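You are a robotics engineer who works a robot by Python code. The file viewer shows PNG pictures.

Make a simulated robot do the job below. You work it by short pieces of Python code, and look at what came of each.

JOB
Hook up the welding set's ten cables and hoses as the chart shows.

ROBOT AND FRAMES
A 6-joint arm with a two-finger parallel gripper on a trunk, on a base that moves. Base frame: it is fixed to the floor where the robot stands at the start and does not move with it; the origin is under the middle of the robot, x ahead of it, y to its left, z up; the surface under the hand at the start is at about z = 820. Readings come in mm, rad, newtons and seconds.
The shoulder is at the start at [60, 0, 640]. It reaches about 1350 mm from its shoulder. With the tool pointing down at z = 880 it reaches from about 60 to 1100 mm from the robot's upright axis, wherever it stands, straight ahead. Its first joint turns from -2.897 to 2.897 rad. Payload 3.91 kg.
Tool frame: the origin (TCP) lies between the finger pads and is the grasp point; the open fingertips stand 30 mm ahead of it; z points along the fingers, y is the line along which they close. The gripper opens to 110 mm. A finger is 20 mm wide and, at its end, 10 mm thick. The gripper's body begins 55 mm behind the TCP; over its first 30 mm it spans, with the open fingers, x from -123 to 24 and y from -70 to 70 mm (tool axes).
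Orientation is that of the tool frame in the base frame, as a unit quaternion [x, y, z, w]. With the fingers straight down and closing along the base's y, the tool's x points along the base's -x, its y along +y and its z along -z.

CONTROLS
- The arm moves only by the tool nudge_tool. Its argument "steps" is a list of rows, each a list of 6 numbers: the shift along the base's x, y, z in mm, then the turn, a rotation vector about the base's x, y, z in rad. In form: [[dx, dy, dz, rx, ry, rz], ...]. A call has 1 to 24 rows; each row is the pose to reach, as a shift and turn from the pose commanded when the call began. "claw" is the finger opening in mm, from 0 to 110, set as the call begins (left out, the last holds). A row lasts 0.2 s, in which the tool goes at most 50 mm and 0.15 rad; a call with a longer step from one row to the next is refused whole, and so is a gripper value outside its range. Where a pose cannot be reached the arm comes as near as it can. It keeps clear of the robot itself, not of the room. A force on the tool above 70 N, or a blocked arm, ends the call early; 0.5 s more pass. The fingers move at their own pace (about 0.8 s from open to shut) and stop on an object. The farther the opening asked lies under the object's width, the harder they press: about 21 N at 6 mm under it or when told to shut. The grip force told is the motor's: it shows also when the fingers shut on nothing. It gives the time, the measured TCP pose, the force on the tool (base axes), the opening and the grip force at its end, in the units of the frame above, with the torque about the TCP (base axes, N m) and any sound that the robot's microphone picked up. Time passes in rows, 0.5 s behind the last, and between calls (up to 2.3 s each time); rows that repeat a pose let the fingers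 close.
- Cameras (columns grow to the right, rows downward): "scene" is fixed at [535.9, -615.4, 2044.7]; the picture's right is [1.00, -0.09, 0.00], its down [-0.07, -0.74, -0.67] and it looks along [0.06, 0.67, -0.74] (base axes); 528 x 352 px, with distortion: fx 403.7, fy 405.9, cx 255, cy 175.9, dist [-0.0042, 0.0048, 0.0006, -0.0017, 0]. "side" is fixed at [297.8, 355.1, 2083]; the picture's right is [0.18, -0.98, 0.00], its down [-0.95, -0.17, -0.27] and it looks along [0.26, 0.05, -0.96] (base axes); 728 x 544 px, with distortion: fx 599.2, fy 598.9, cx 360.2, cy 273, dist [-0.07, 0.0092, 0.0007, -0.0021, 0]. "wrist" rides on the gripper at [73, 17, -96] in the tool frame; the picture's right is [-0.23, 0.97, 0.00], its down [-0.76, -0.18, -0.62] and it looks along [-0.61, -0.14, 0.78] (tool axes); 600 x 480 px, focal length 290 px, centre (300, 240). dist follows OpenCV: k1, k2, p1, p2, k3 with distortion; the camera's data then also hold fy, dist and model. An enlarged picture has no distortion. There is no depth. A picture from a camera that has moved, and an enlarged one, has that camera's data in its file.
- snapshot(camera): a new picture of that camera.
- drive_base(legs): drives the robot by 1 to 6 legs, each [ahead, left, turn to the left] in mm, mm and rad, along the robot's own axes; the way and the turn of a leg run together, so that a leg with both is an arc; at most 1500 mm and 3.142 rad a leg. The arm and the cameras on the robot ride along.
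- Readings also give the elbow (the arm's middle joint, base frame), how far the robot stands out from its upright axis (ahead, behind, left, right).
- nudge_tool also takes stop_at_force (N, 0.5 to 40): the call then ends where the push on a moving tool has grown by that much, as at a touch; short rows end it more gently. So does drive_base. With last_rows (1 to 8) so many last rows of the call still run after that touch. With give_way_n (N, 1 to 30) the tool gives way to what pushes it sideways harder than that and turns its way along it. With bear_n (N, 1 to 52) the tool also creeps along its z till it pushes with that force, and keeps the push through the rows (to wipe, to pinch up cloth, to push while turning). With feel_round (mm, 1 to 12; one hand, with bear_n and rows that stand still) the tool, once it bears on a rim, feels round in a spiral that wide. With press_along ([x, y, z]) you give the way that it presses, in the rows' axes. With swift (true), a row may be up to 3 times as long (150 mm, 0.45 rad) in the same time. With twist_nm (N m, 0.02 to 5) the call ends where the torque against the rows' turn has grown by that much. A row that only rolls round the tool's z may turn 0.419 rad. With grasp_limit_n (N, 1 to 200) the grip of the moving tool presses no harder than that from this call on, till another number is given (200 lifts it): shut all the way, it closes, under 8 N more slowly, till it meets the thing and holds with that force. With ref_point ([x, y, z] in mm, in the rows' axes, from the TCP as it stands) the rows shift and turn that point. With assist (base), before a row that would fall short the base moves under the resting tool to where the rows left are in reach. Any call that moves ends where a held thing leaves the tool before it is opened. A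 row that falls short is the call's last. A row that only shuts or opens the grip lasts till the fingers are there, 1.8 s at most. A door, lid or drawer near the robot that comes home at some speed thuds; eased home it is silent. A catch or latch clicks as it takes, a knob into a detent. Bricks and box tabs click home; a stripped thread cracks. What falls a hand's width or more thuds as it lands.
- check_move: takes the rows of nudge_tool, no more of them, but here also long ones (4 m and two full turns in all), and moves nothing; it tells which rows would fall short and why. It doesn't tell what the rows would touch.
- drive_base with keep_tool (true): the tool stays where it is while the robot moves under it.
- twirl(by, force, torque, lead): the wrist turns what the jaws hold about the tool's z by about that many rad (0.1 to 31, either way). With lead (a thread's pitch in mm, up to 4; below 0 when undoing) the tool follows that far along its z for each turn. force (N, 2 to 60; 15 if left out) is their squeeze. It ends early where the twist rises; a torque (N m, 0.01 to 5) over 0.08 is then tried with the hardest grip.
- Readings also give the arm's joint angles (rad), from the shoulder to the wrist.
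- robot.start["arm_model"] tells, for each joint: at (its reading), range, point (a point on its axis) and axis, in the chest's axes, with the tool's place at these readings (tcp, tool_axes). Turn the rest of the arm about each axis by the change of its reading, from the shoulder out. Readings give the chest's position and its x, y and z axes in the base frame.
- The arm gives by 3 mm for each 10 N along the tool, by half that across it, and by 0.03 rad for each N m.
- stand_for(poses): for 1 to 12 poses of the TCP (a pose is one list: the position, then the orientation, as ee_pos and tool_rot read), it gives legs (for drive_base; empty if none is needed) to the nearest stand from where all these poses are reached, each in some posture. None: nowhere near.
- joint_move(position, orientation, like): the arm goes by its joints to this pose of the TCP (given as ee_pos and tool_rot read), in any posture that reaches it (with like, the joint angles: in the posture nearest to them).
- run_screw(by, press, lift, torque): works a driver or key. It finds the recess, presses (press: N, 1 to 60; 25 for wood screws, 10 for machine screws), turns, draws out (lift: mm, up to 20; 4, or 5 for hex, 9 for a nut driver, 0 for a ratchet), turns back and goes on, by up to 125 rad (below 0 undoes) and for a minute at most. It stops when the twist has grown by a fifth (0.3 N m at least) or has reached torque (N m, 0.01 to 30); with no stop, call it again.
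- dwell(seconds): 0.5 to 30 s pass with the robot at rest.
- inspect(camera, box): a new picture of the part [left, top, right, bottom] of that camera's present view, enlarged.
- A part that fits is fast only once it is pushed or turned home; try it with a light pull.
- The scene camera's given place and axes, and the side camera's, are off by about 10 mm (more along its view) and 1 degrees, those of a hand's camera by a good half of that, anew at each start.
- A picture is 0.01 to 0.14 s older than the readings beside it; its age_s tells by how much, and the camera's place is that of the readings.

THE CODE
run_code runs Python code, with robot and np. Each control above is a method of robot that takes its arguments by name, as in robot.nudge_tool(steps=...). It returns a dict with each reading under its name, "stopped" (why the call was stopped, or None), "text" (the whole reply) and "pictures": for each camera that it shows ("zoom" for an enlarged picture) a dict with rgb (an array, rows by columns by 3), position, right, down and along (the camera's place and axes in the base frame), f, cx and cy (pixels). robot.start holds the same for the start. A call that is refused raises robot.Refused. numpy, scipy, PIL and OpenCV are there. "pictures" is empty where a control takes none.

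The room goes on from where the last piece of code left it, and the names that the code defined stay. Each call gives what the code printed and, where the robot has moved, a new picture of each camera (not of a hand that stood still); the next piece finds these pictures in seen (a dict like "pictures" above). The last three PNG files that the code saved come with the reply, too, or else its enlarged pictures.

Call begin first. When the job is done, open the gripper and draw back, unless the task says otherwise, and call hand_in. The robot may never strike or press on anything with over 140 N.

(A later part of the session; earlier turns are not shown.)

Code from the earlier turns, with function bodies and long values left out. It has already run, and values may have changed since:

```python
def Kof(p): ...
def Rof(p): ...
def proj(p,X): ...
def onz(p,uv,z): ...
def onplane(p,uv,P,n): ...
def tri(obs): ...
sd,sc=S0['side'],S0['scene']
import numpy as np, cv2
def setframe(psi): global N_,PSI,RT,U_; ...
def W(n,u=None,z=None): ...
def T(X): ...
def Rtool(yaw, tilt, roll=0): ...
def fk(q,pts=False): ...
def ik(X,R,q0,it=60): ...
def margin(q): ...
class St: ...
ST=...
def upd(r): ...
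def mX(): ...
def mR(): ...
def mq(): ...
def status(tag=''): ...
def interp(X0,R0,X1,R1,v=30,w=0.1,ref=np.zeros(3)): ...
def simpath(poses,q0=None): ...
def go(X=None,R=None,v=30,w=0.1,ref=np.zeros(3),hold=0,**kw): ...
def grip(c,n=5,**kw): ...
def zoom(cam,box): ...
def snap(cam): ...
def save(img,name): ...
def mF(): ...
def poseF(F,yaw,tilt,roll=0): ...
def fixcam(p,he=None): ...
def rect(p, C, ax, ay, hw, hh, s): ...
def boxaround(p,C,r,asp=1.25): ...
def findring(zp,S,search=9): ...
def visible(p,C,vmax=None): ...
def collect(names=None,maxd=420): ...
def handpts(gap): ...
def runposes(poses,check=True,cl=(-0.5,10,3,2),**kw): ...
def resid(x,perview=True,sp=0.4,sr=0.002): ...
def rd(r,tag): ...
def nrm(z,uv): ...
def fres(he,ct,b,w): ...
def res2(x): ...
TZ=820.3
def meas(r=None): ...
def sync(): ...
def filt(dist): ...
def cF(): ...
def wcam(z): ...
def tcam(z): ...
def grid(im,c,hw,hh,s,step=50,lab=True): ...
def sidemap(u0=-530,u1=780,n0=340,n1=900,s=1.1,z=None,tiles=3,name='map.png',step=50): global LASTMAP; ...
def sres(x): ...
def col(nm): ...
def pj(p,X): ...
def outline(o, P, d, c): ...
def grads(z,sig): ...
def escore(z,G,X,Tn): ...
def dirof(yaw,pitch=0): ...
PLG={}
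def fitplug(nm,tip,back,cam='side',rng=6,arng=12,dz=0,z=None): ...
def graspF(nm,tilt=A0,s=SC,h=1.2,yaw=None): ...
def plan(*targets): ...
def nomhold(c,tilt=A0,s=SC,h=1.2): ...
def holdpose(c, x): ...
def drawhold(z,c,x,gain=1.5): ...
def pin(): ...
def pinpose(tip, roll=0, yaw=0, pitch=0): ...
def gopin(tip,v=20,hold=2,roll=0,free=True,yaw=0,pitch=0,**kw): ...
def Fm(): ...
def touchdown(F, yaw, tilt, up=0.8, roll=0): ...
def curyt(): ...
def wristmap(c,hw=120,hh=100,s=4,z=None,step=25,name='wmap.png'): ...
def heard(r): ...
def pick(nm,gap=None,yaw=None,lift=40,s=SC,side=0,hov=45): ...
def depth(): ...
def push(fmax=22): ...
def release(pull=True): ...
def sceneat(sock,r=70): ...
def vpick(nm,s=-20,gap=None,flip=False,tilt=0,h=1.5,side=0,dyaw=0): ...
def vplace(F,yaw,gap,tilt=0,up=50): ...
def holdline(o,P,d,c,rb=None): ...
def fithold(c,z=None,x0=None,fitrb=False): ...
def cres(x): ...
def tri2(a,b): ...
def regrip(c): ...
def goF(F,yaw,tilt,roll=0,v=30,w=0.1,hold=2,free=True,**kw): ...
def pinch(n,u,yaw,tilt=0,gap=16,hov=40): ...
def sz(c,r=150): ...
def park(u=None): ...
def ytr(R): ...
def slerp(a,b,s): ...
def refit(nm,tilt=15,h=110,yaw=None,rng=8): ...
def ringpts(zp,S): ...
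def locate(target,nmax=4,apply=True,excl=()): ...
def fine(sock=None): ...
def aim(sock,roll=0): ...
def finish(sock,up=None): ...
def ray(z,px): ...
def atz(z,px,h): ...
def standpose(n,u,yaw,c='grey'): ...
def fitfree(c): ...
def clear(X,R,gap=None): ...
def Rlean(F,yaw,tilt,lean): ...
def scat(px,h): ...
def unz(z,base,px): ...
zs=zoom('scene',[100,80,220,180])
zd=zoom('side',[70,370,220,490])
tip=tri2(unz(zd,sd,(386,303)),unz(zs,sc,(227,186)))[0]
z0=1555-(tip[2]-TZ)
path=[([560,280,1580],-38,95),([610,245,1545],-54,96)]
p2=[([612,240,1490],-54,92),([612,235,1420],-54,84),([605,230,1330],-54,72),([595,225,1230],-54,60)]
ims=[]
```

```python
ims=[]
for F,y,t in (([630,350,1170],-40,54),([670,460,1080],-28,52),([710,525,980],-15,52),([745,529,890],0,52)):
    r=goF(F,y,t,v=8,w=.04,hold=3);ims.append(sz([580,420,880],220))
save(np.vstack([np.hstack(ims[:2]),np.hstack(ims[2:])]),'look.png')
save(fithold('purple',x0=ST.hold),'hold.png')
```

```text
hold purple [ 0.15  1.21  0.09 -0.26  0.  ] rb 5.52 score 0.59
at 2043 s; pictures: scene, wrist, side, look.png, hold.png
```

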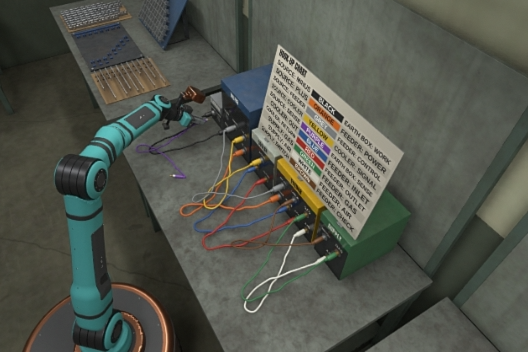

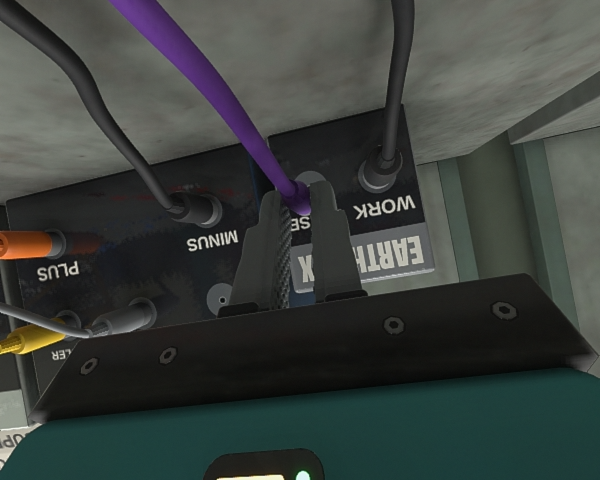

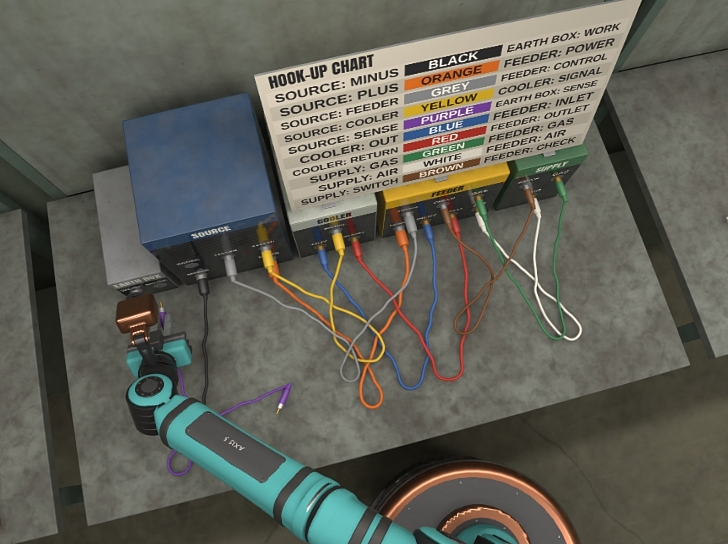

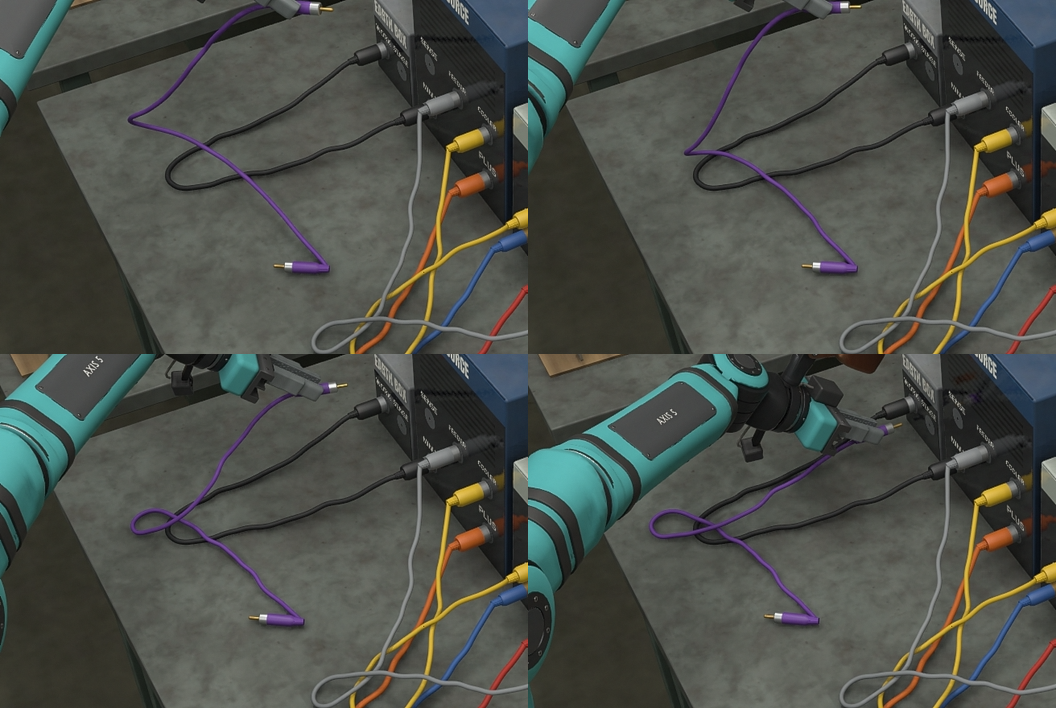

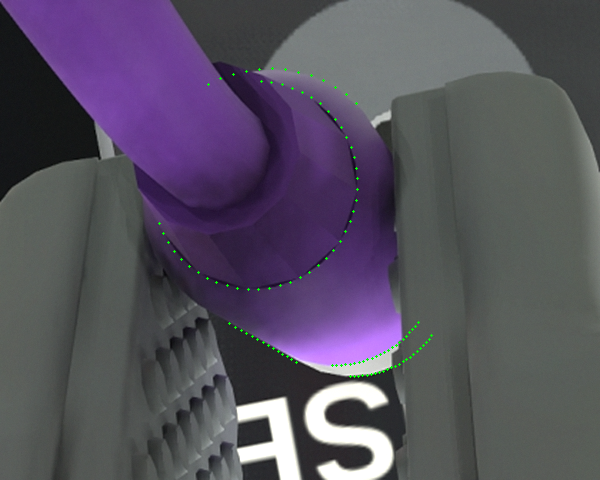

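```python
status()
r=finish('eSENSE')
print(r)
status()
```

```text
t 2042.9 T [722.4 530.  906.5] err [ 0.5  0.4 -0.9] [ 0.11  0.12 -0.01] F [ 0.5 -0.3 -1.3] M [ 0.01 -0.01 -0.02] gap 12.7 20.7 q [-1.25  0.3   1.64 -0.99  0.76  1.43] 
hold purple [ 0.15  1.15  0.08 -0.33  0.  ] rb 5.51 score 0.58
hold purple [ 0.14  1.13  0.15 -0.05  0.  ] rb 5.51 score 0.60
locate [ 0.68 -0.89  0.68  0.73] {'eSENSE': (20, 28), 'eWORK': (66, 82), 'sMINUS': (52, 59)}
pin [-4.13 -1.04  0.84]
locate [ 0.44  0.31 -0.11 -0.03] {'eSENSE': (18, 28), 'eWORK': (62, 79), 'sMINUS': (50, 53)}
pin [-3.56  0.1   0.06]
first [2.7 0.7 0.2] [-3.4 -1.3 -1.1] None
  cmd 11.0 [ 7.4  1.5 -1.8] [-8.1 -2.1 -1.3] 0.24 []
  cmd 13.0 [ 8.   1.1 -0.4] [-11.2  -2.1  -0.9] 0.28 []
  cmd 15.0 [ 8.4  0.8 -0.6] [-13.6  -1.5  -1.4] 0.33 []
  cmd 17.0 [12.5 -0.   0.2] [-9.9 -1.4 -1.1] 0.22 ['heard: snap']
  cmd 19.0 [12.7  0.1  0.3] [-12.6  -2.5  -0.6] 0.3 []
  cmd 21.0 [12.7  0.1  0.2] [-20.5  -3.   -0.1] 0.37 []
snap True
pull 2 [13.4  1.1 -0.1] [ 3.9  0.9 -0.6] []
released t 2062.1 T [767.2 529.8 921.8] err [-1.3  1.1  0.7] [-0.16  0.19  0.04] F [-0.9  0.3  0.9] M [-0.01  0.01  0.01] gap 25.6 0.1 q [-1.21  0.35  1.54 -0.91  0.77  1.31] 
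True
 t 2063.6 T [678.7 529.9 992.7] err [-2.   1.1 -0.6] [-0.14  0.08  0.16] F [-0.2  0.4 -0.5] M [ 0.01 -0.01 -0.01] gap 25.6 0.1 q [-1.27  0.25  1.5  -0.62  0.98  1.08]
at 2064 s; pictures: scene, wrist, side, hold.png, look.png
```

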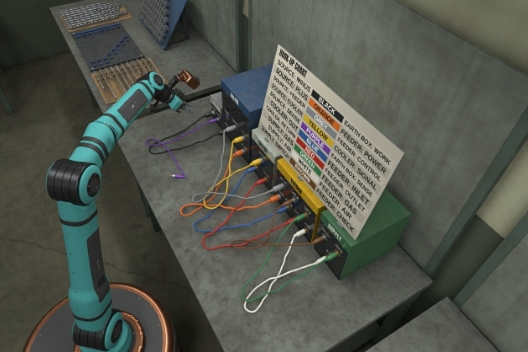

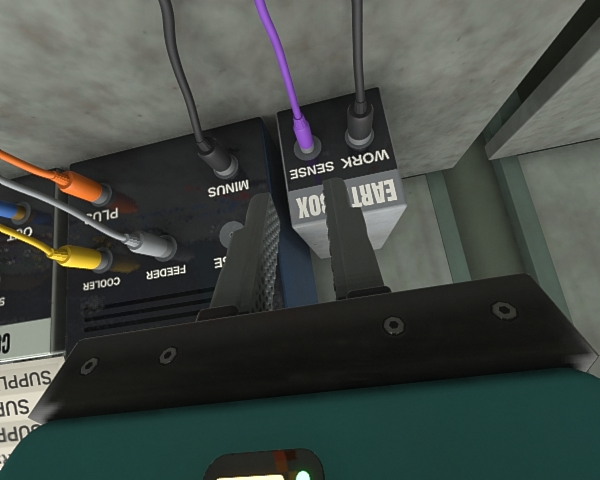

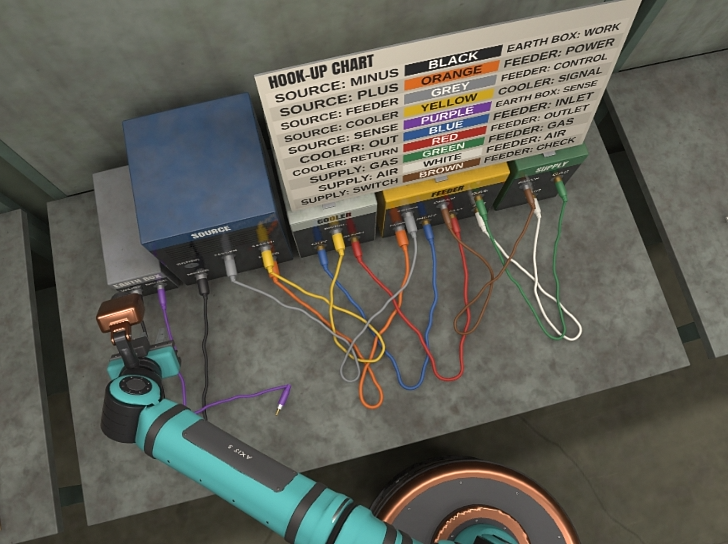

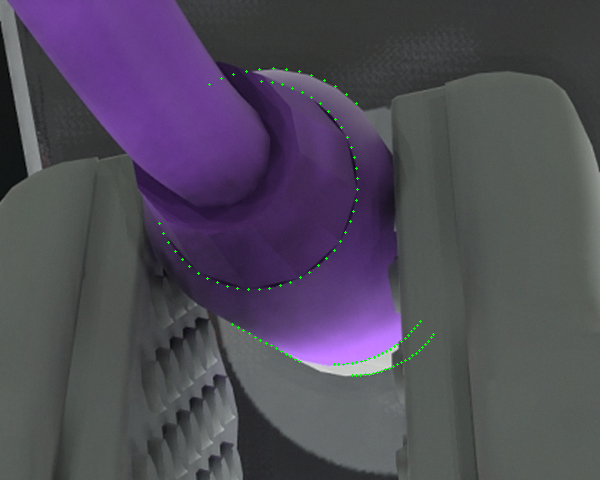

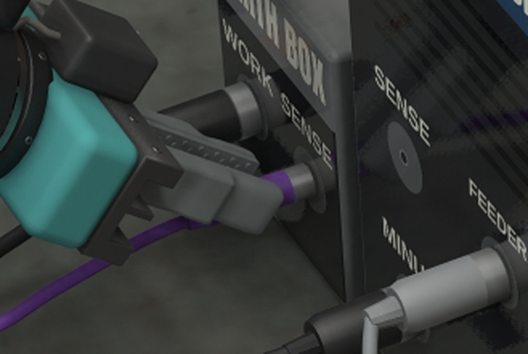

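```python
import inspect as _i
park()
status()
sidemap(150,680,380,860,s=1.8,tiles=2,step=25)
```

```text
t 2068.2 T [ 253.5  302.  1109. ] err [-0.5  0.6 -0.2] [-0.05 -0.    0.  ] F [-0.5  0.1  0.4] M [ 0.01 -0.    0.02] gap 25.6 0.0 q [-1.37 -0.32  1.8   0.14  1.76  0.97]
at 2068 s; pictures: scene, wrist, side, map.png
```

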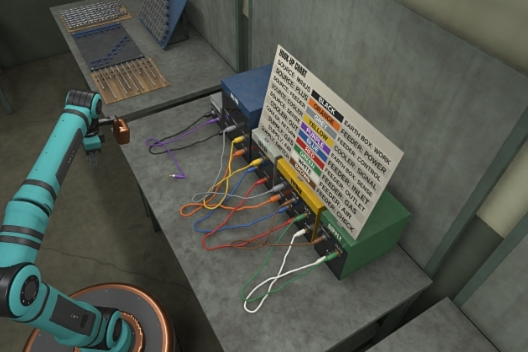

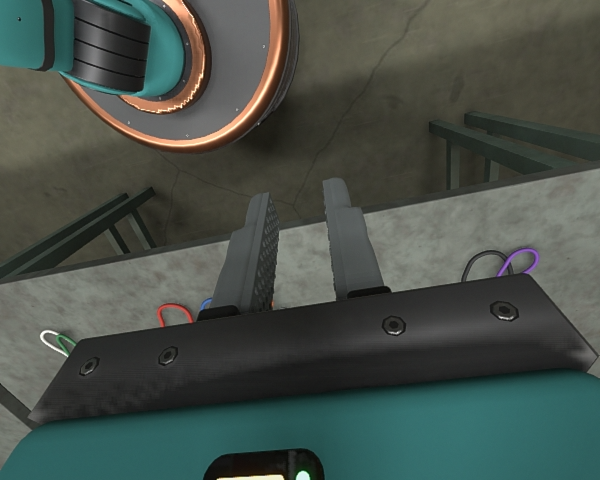

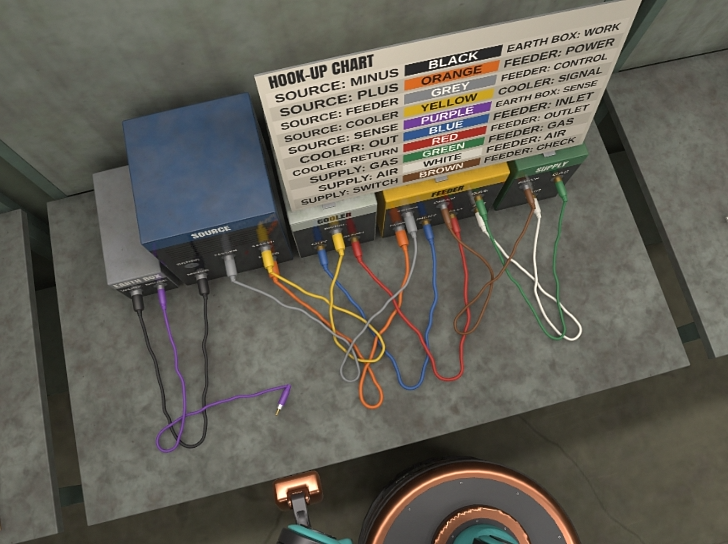

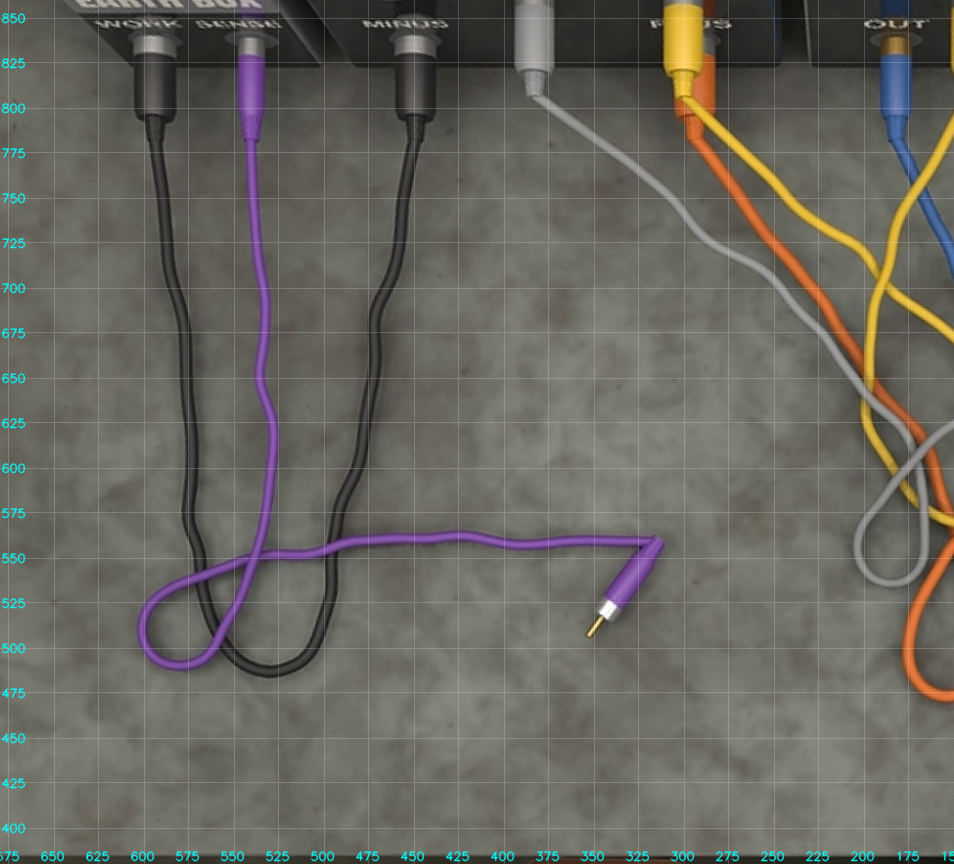

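```python
print(fitplug('purple1',[506,354],[560,314],cam='side'))
print([ (j['range']) for j in robot.start['arm_model']['joints']] if 'joints' in robot.start['arm_model'] else robot.start['arm_model'].keys())
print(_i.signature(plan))
import dis
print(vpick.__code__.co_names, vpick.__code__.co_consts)
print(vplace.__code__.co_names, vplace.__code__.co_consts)
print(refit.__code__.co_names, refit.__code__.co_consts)
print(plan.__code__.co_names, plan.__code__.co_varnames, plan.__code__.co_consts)
```

```text
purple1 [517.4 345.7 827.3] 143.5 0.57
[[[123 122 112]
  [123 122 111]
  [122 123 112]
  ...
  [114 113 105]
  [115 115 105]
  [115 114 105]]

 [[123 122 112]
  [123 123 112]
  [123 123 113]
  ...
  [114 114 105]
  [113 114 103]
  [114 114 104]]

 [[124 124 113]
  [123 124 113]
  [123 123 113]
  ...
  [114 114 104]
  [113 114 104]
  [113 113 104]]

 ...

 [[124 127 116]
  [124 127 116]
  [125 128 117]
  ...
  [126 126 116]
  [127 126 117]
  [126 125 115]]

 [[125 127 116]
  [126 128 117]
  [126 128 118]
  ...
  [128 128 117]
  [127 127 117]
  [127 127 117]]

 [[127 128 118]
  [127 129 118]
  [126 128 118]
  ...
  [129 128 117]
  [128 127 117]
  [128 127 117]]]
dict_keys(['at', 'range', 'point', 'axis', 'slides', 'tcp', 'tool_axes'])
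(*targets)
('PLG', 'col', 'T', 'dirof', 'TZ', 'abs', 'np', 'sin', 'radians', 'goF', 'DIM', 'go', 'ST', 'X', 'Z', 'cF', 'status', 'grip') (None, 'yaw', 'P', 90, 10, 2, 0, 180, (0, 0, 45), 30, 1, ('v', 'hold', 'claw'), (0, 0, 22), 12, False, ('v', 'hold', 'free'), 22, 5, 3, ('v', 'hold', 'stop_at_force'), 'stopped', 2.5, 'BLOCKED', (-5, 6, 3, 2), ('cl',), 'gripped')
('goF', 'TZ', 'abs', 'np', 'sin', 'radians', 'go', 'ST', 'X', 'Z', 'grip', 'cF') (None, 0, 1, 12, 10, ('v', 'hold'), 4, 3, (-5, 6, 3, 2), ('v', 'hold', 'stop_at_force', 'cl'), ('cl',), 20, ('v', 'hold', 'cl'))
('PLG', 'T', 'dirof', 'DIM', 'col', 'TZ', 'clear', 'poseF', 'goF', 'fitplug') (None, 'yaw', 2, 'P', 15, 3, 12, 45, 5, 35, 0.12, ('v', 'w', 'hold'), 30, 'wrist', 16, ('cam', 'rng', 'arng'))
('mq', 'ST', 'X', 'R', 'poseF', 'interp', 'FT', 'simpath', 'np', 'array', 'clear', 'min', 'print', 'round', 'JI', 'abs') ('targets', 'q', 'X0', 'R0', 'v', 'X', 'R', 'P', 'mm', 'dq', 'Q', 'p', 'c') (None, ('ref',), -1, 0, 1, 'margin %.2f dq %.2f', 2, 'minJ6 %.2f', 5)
at 2068 s; pictures: 2207_zoom.png
```

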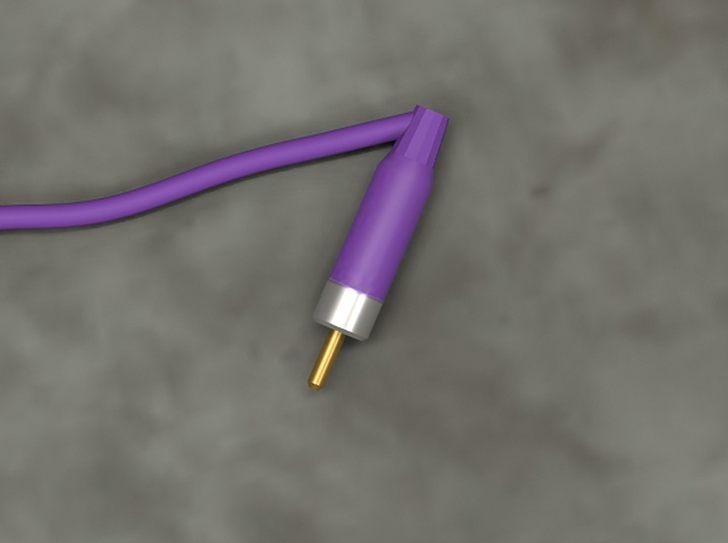

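```python
print(robot.start['arm_model']['range'])
plan(([529,337,960],-36.5,0),([529,337,823],-36.5,0),([529,337,850],-36.5,0),([535,330,850],50,0),([540,310,850],120,0),([560,310,850],158,0),([560,310,823],158,0))
```

```text
[[-2.86234, 2.86234], [-1.46608, 2.05949], [0.0, 0.0], [0.03491, 2.56563], [-2.86234, 2.86234], [-2.00713, 2.00713], [-3.00197, 3.00197]]
[529 337 960] [-36.   0.] margin 0.28 dq 0.04 [-1.07  0.    1.72  0.    1.42  1.29] minJ6 1.42 [140. 215. 270. 173.]
[529 337 823] [-36.   0.] margin 0.64 dq 0.05 [-1.07  0.05  1.92  0.    1.17  1.29] minJ6 1.17 [  3.  78. 270. 173.]
[529 337 850] [-36.   0.] margin 0.68 dq 0.05 [-1.07  0.04  1.89  0.    1.22  1.29] minJ6 1.22 [ 30. 105. 270. 173.]
[535 330 850] [50  0] margin 0.68 dq 0.10 [-1.06  0.04  1.89  0.    1.22 -0.24] minJ6 1.22 [ 30. 105. 260. 162.]
[540 310 850] [120   0] margin 0.67 dq 0.10 [-1.03  0.02  1.9   0.    1.22 -1.49] minJ6 1.22 [ 30. 105. 254. 187.]
[560 310 850] [158   0] margin 0.67 dq 0.10 [-1.01  0.05  1.87  0.    1.22 -2.17] minJ6 1.22 [ 30. 105. 244. 176.]
[560 310 823] [158   0] margin 0.66 dq 0.05 [-1.01  0.06  1.91  0.    1.17 -2.17] minJ6 1.17 [  3.  78. 244. 176.]
at 2068 s; pictures: none, as the robot has not moved
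```

```python
goF([520,337,1000],-36.5,0,v=40,hold=1)
ty=vpick('purple1',s=-16,gap=30,flip=True)
print(ty); status(); print(cF())
```

```text
gripped t 2075.4 T [531.5 335.4 850.7] err [ 1.2 -0.8 -1.1] [0.07 0.35 0.07] F [-0.1 -0.3  0. ] M [ 0.02 -0.02  0.01] gap 12.8 21.0 q [-1.07  0.04  1.93  0.    1.17  1.28] 
-36.4701486847477
 t 2075.4 T [531.5 335.4 850.7] err [ 1.2 -0.8 -1.1] [0.07 0.35 0.07] F [-0.1 -0.3  0. ] M [ 0.02 -0.02  0.01] gap 12.8 21.0 q [-1.07  0.04  1.93  0.    1.17  1.28] 
[530.305 336.178 821.8  ]
at 2075 s; pictures: scene, wrist, side
```

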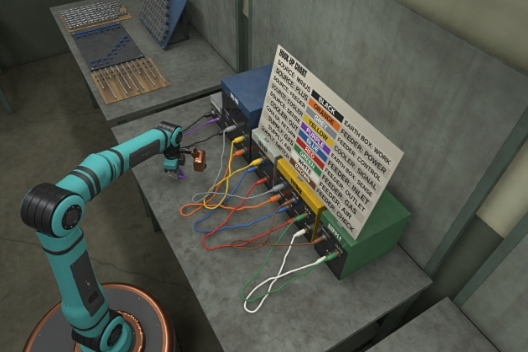

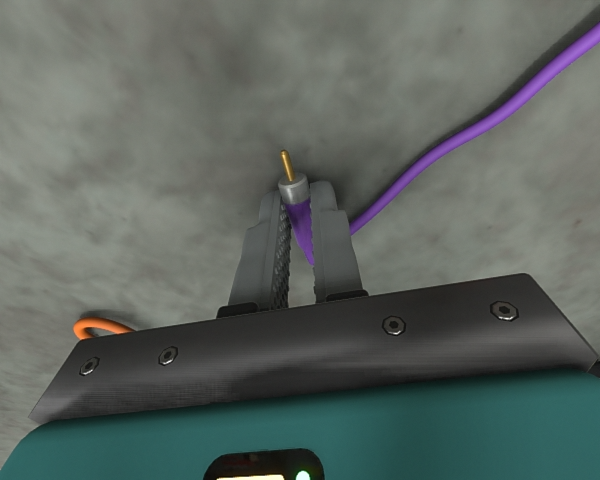

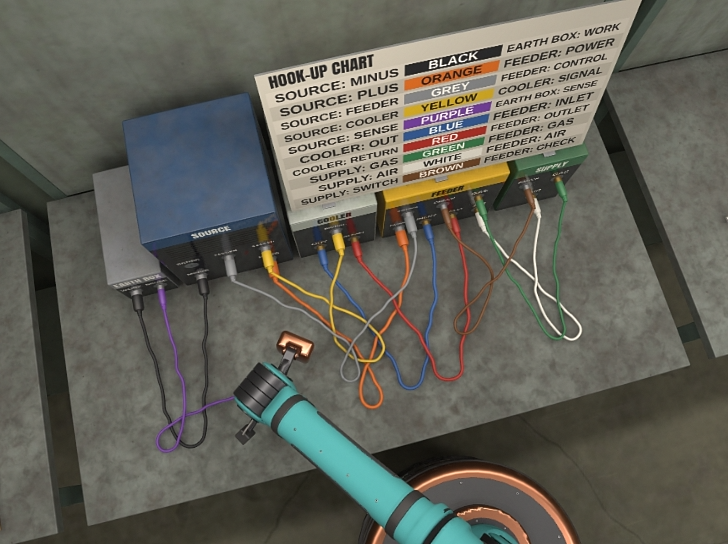

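```python
piv=np.array([559.,316.])
goF([530.3,336.2,842],-36.5,0,v=15,hold=0)
for py in [175,205,235,265,295,320,345]:
    a=np.radians(py)
    goF([piv[0]+36*np.cos(a),piv[1]+36*np.sin(a),842],py-180,0,v=20,w=0.12,hold=0)
status(); print(cF())
```

```text
t 2087.6 T [594.4 305.  872.2] err [ 0.6 -1.7  0.2] [-0.29  0.22 -0.27] F [ 0.1  0.7 -0.6] M [ 0.   -0.04 -0.05] gap 12.8 20.8 q [-0.97  0.09  1.83 -0.    1.22 -2.32] 
[593.773 306.683 842.   ]
at 2088 s; pictures: scene, wrist, side
```

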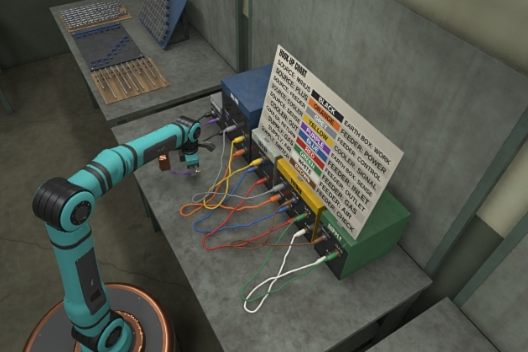

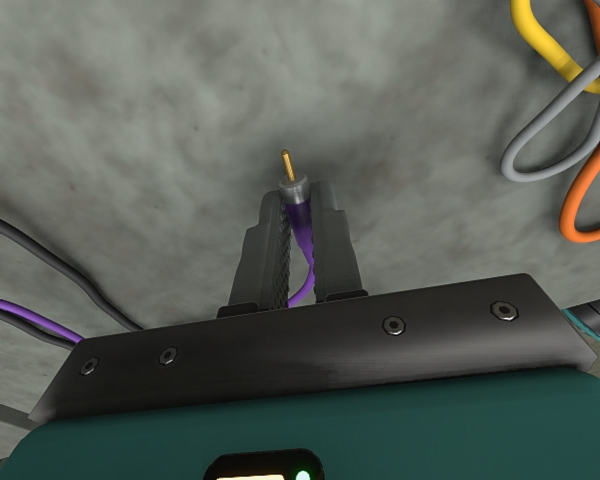

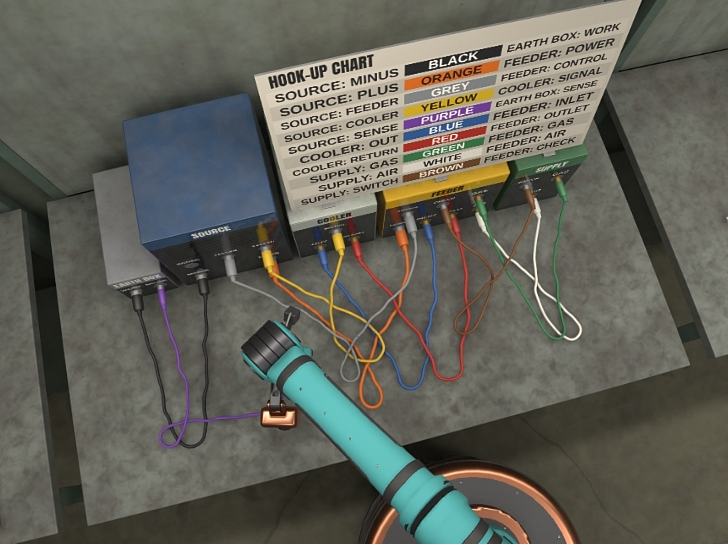

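```python
goF([600,312,826],160,0,v=15,hold=2)
status()
a=robot.inspect(camera='scene',box=[140,125,240,195])
b=robot.inspect(camera='side',box=[140,330,340,480])
```

```text
t 2090.9 T [599.7 310.6 856.5] err [-0.  -0.2  0.1] [-0.04  0.09 -0.13] F [-0.7 -0.3  0.2] M [-0.03  0.01 -0.04] gap 12.8 20.6 q [-0.98  0.11  1.84  0.    1.19 -2.24]
at 2091 s; pictures: scene, wrist, side, 2224_zoom.png, 2225_zoom.png
```

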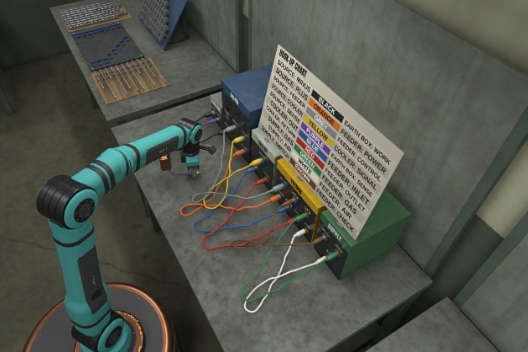

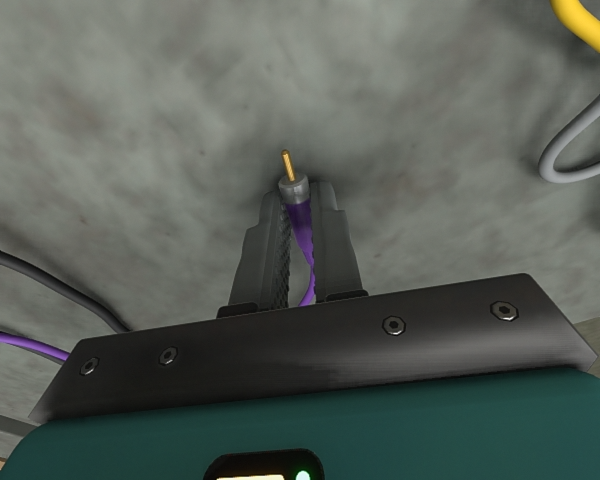

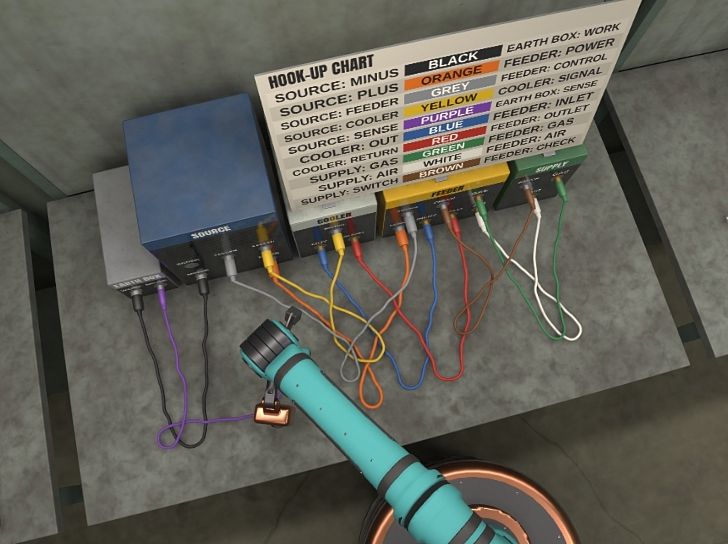

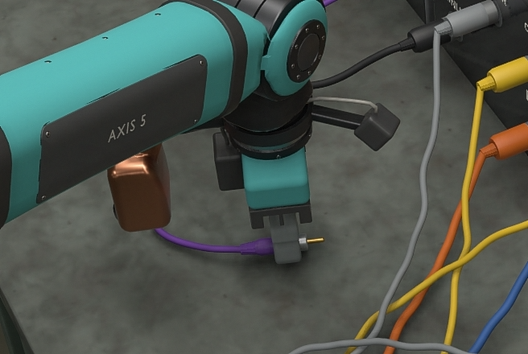

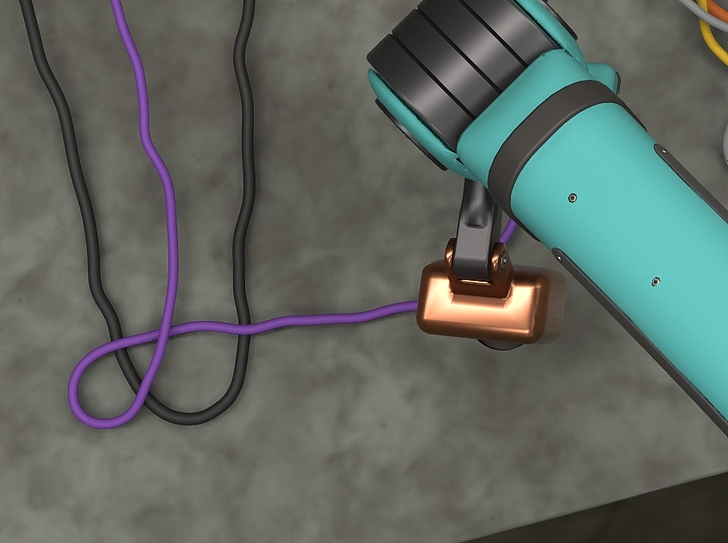

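```python
vplace([600,312],160,22,up=50)
status()
a=robot.inspect(camera='wrist',box=[150,60,450,300])
```

```text
t 2094.6 T [600.2 312.9 902.2] err [ 0.2  0.9 -0.1] [-0.06  0.15 -0.21] F [-0.7  0.1  0.4] M [ 0.02 -0.03  0.02] gap 22.0 1.3 q [-0.98  0.09  1.78  0.    1.27 -2.24]
at 2095 s; pictures: scene, wrist, side, 2231_zoom.png
```

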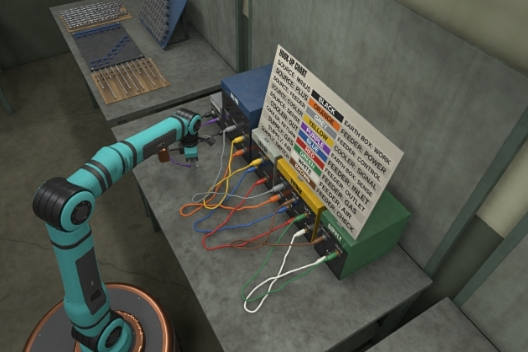

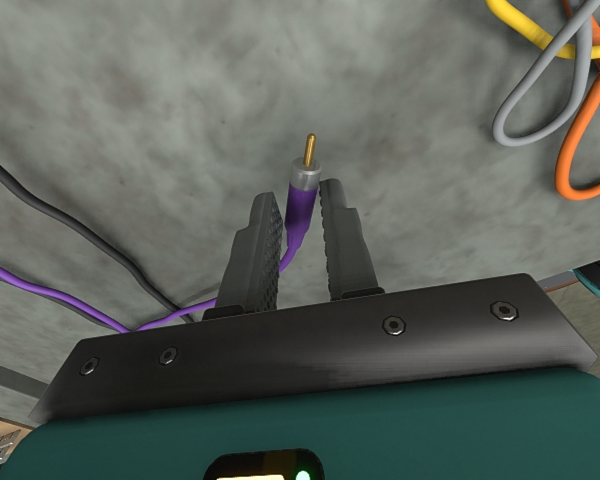

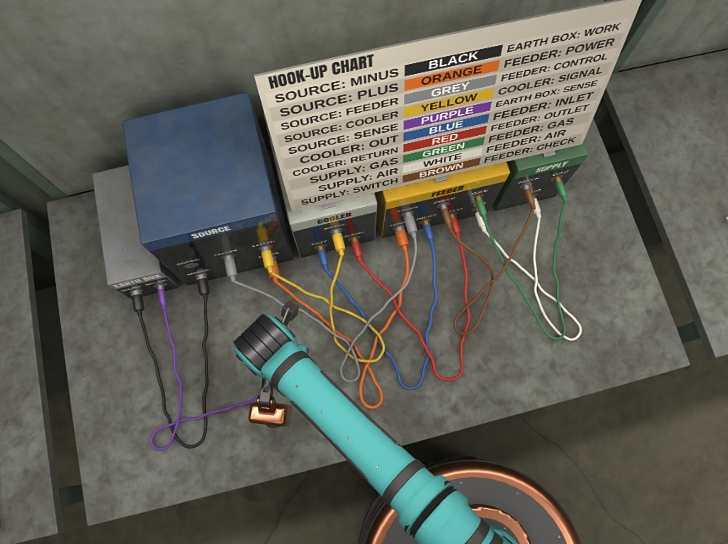

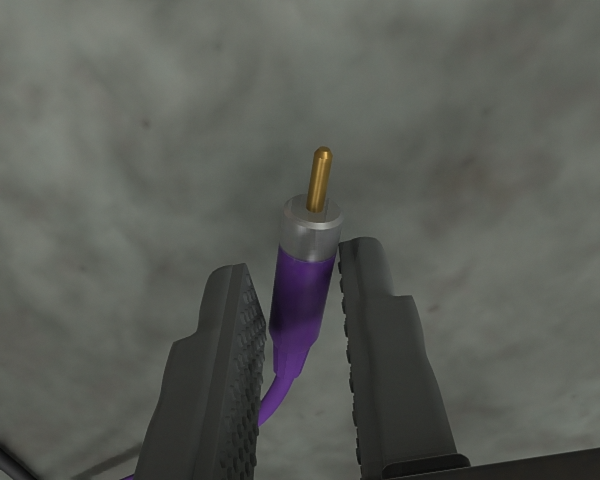

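```python
a=robot.inspect(camera='scene',box=[150,130,230,184])
b=robot.inspect(camera='wrist',box=[150,60,450,300])
```

```text
at 2095 s; pictures: 2233_zoom.png, 2234_zoom.png
```

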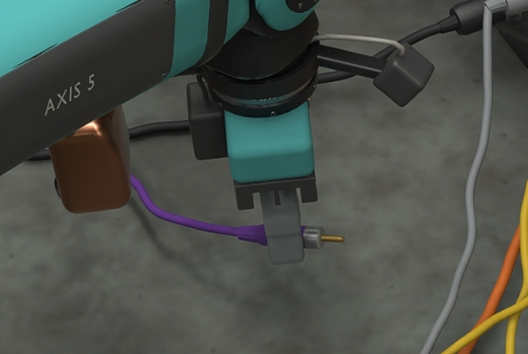

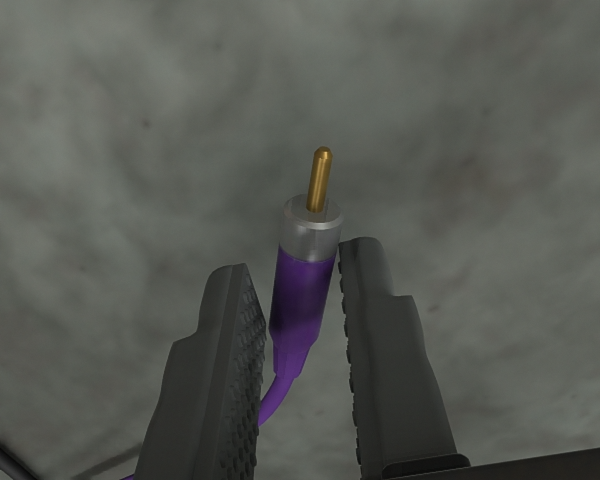

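```python
goF([600,312,824.5],160,0,v=10,hold=2,stop_at_force=4,cl=(-5,6,3,2))
status()
goF([594,312,824.5],140,0,v=10,w=0.06,hold=2,cl=(-5,6,3,2))
status()
a=robot.inspect(camera='wrist',box=[150,60,450,300])
grip(30,4)
b=robot.inspect(camera='wrist',box=[150,60,450,300])
```

```text
t 2097.0 T [600.  312.4 855.8] err [0.  0.2 0.5] [-0.04  0.09 -0.13] F [0.1 0.1 0.5] M [-0.01 -0.03 -0.04] gap 22.0 0.0 q [-0.98  0.12  1.84  0.    1.19 -2.24] 
 t 2098.7 T [594.4 311.9 852.9] err [ 0.2 -0.1 -0.8] [ 0.01  0.15 -0.06] F [-0.3 -0.3  1.7] M [ 0.02 -0.02 -0.01] gap 21.8 0.5 q [-0.98  0.11  1.85  0.    1.18 -1.88]
at 2100 s; pictures: scene, wrist, side, 2237_zoom.png, 2239_zoom.png
```

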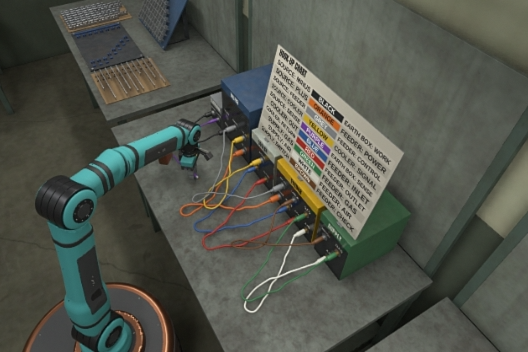

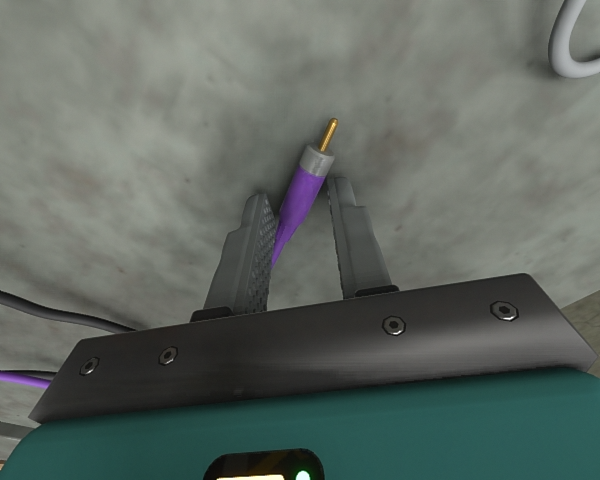

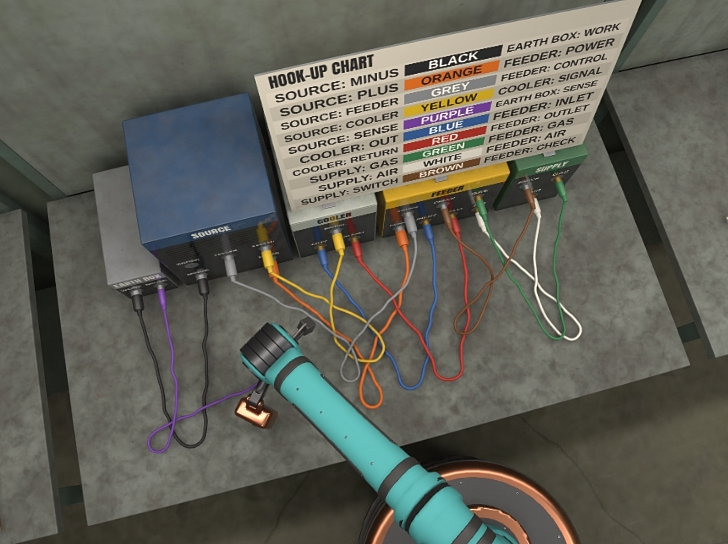

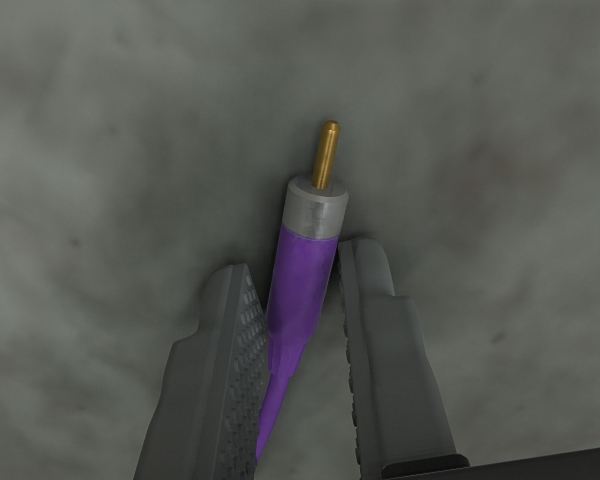

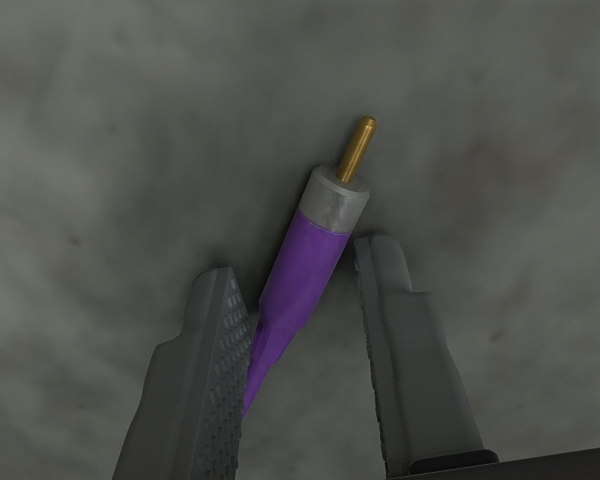

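```python
grip(46,4)
goF([594,312,880],140,0,v=15,hold=2,cl=(-5,6,3,2))
status()
wristmap((580,330),110,90,4)
```

```text
t 2102.3 T [593.3 312.4 910.5] err [-0.4  0.2  0.3] [-0.19 -0.04  0.02] F [-0.8 -0.2 -0.4] M [-0.    0.02  0.  ] gap 46.1 0.1 q [-0.99  0.08  1.78 -0.01  1.28 -1.88]
at 2102 s; pictures: scene, wrist, side, wmap.png
```

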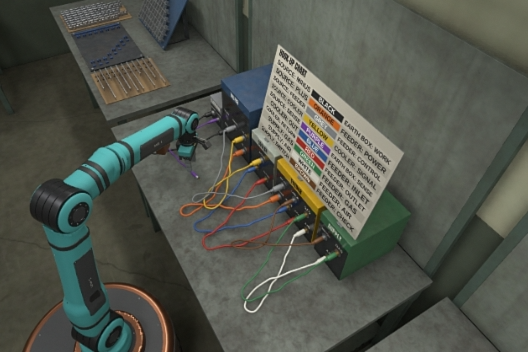

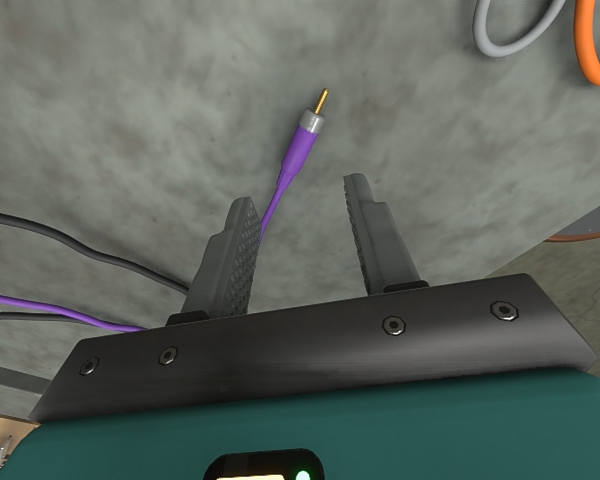

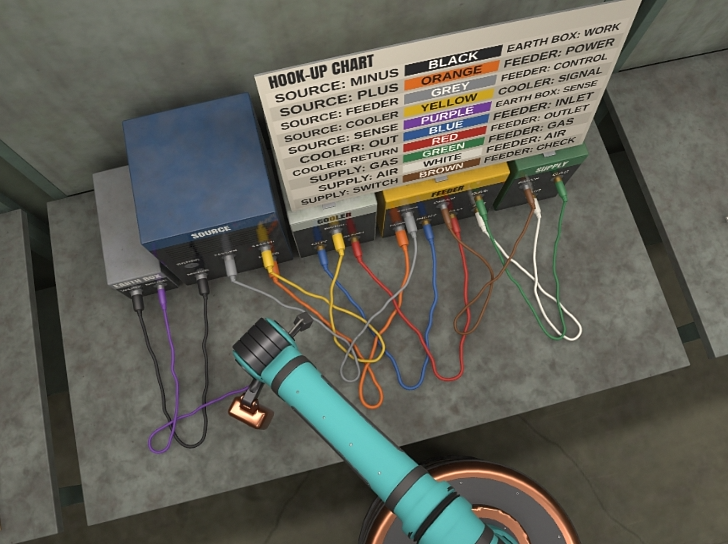

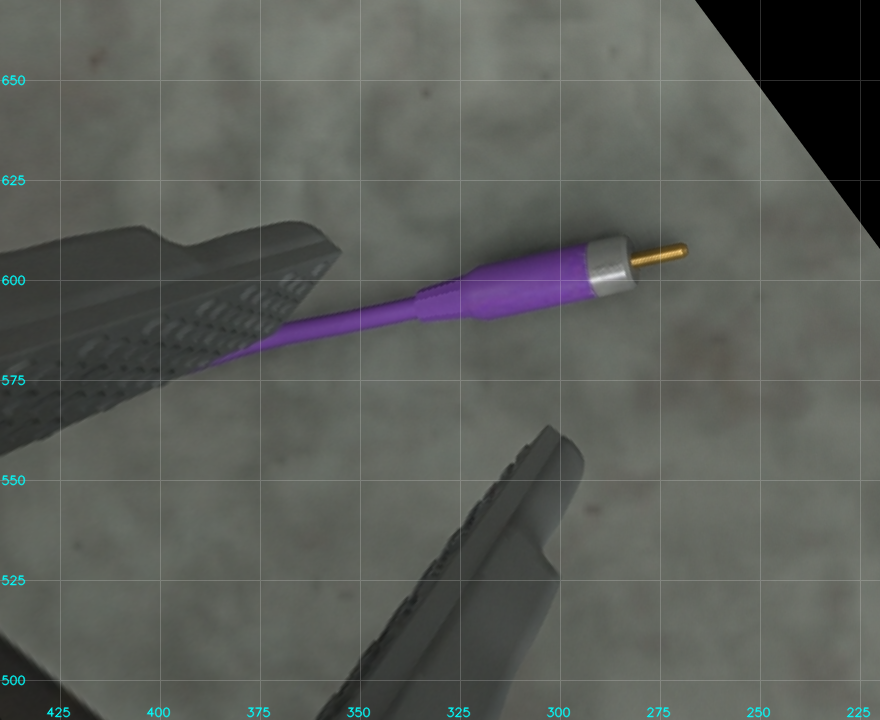

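```python
_=fitplug('purple1',[607.5,268],[593.5,336],cam='wrist')
print(PLG['purple1'])
g=graspF('purple1'); print(g)
F0=np.array(g[0]) if isinstance(g,tuple) else np.array(g)
y=PLG['purple1']['yaw']
plan(([594,312,960],140,0),([594,312,960],30,0),([594,312,960],y,15),(F0+[0,0,45],y,52),(F0,y,52),(F0+[0,0,25],y,52),([640,380,930],-40,52),([700,441,965],0,52),([750,441,965],0,52))
```

```text
purple1 [604.6 281.7 827.3] -77.8 0.53
{'P': array([604.568, 281.735, 827.3  ]), 'yaw': np.float64(-77.78269830453796), 'score': np.float64(0.5255580145212577)}
[599.734 304.061 829.38 ]
[594 312 960] [140   0] margin 0.58 dq 0.05 [-0.98  0.07  1.64  0.    1.43 -1.89] minJ6 1.33 [ 86. 161. 197. 158.]
[594 312 960] [30  0] margin 0.58 dq 0.10 [-0.98  0.07  1.64  0.    1.43  0.03] minJ6 1.43 [140. 215. 190. 104.]
[594 312 960] [-78.  15.] margin 0.47 dq 0.11 [-1.07  0.11  1.61 -0.24  1.53  2.03] minJ6 1.40 [136. 215. 192. 104.]
[600. 304. 874.] [-78.  52.] margin 0.29 dq 0.08 [-1.21  0.27  1.73 -0.73  1.71  2.26] minJ6 1.55 [ 46.  67. 190. 162.]
[600. 304. 829.] [-78.  52.] margin 0.32 dq 0.03 [-1.21  0.29  1.77 -0.73  1.65  2.31] minJ6 1.65 [  1.  22. 190. 167.]
[600. 304. 854.] [-78.  52.] margin 0.32 dq 0.03 [-1.21  0.28  1.75 -0.73  1.69  2.28] minJ6 1.69 [ 26.  47. 190. 167.]
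[640 380 930] [-40  52] margin 0.36 dq 0.06 [-1.29  0.19  1.72 -0.94  1.36  1.84] minJ6 1.36 [ 37.  58. 158. 149.]
[700 441 965] [ 0 52] margin 0.72 dq 0.10 [-1.21  0.12  1.74 -0.92  0.78  1.3 ] minJ6 0.78 [107. 128. 118. 110.]
[750 441 965] [ 0 52] margin 0.86 dq 0.04 [-1.16  0.18  1.67 -0.89  0.76  1.24] minJ6 0.76 [137. 158.  68.  60.]
at 2102 s; pictures: 2247_zoom.png
```

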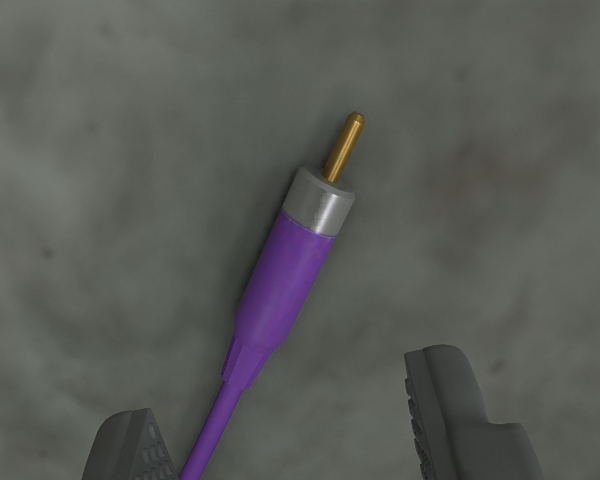

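```python
goF([594,312,960],140,0,v=35,hold=0)
goF([594,312,960],30,0,v=35,w=0.13,hold=0,claw=26)
goF([594,312,960],-78,10,v=35,w=0.13,hold=1)
_=refit('purple1',tilt=25)
status()
wristmap((590,400),160,100,3)
```

```text
purple1 [603.1 283.5 827.3] -78.1 0.51
 t 2112.0 T [598.7 308.2 956.8] err [-0.  -0.1 -0.1] [0.13 0.11 0.21] F [ 0.4 -0.2 -0.2] M [0.01 0.01 0.  ] gap 26.1 0.1 q [-1.09  0.13  1.66 -0.39  1.55  2.07]
at 2112 s; pictures: scene, wrist, side, wmap.png
```

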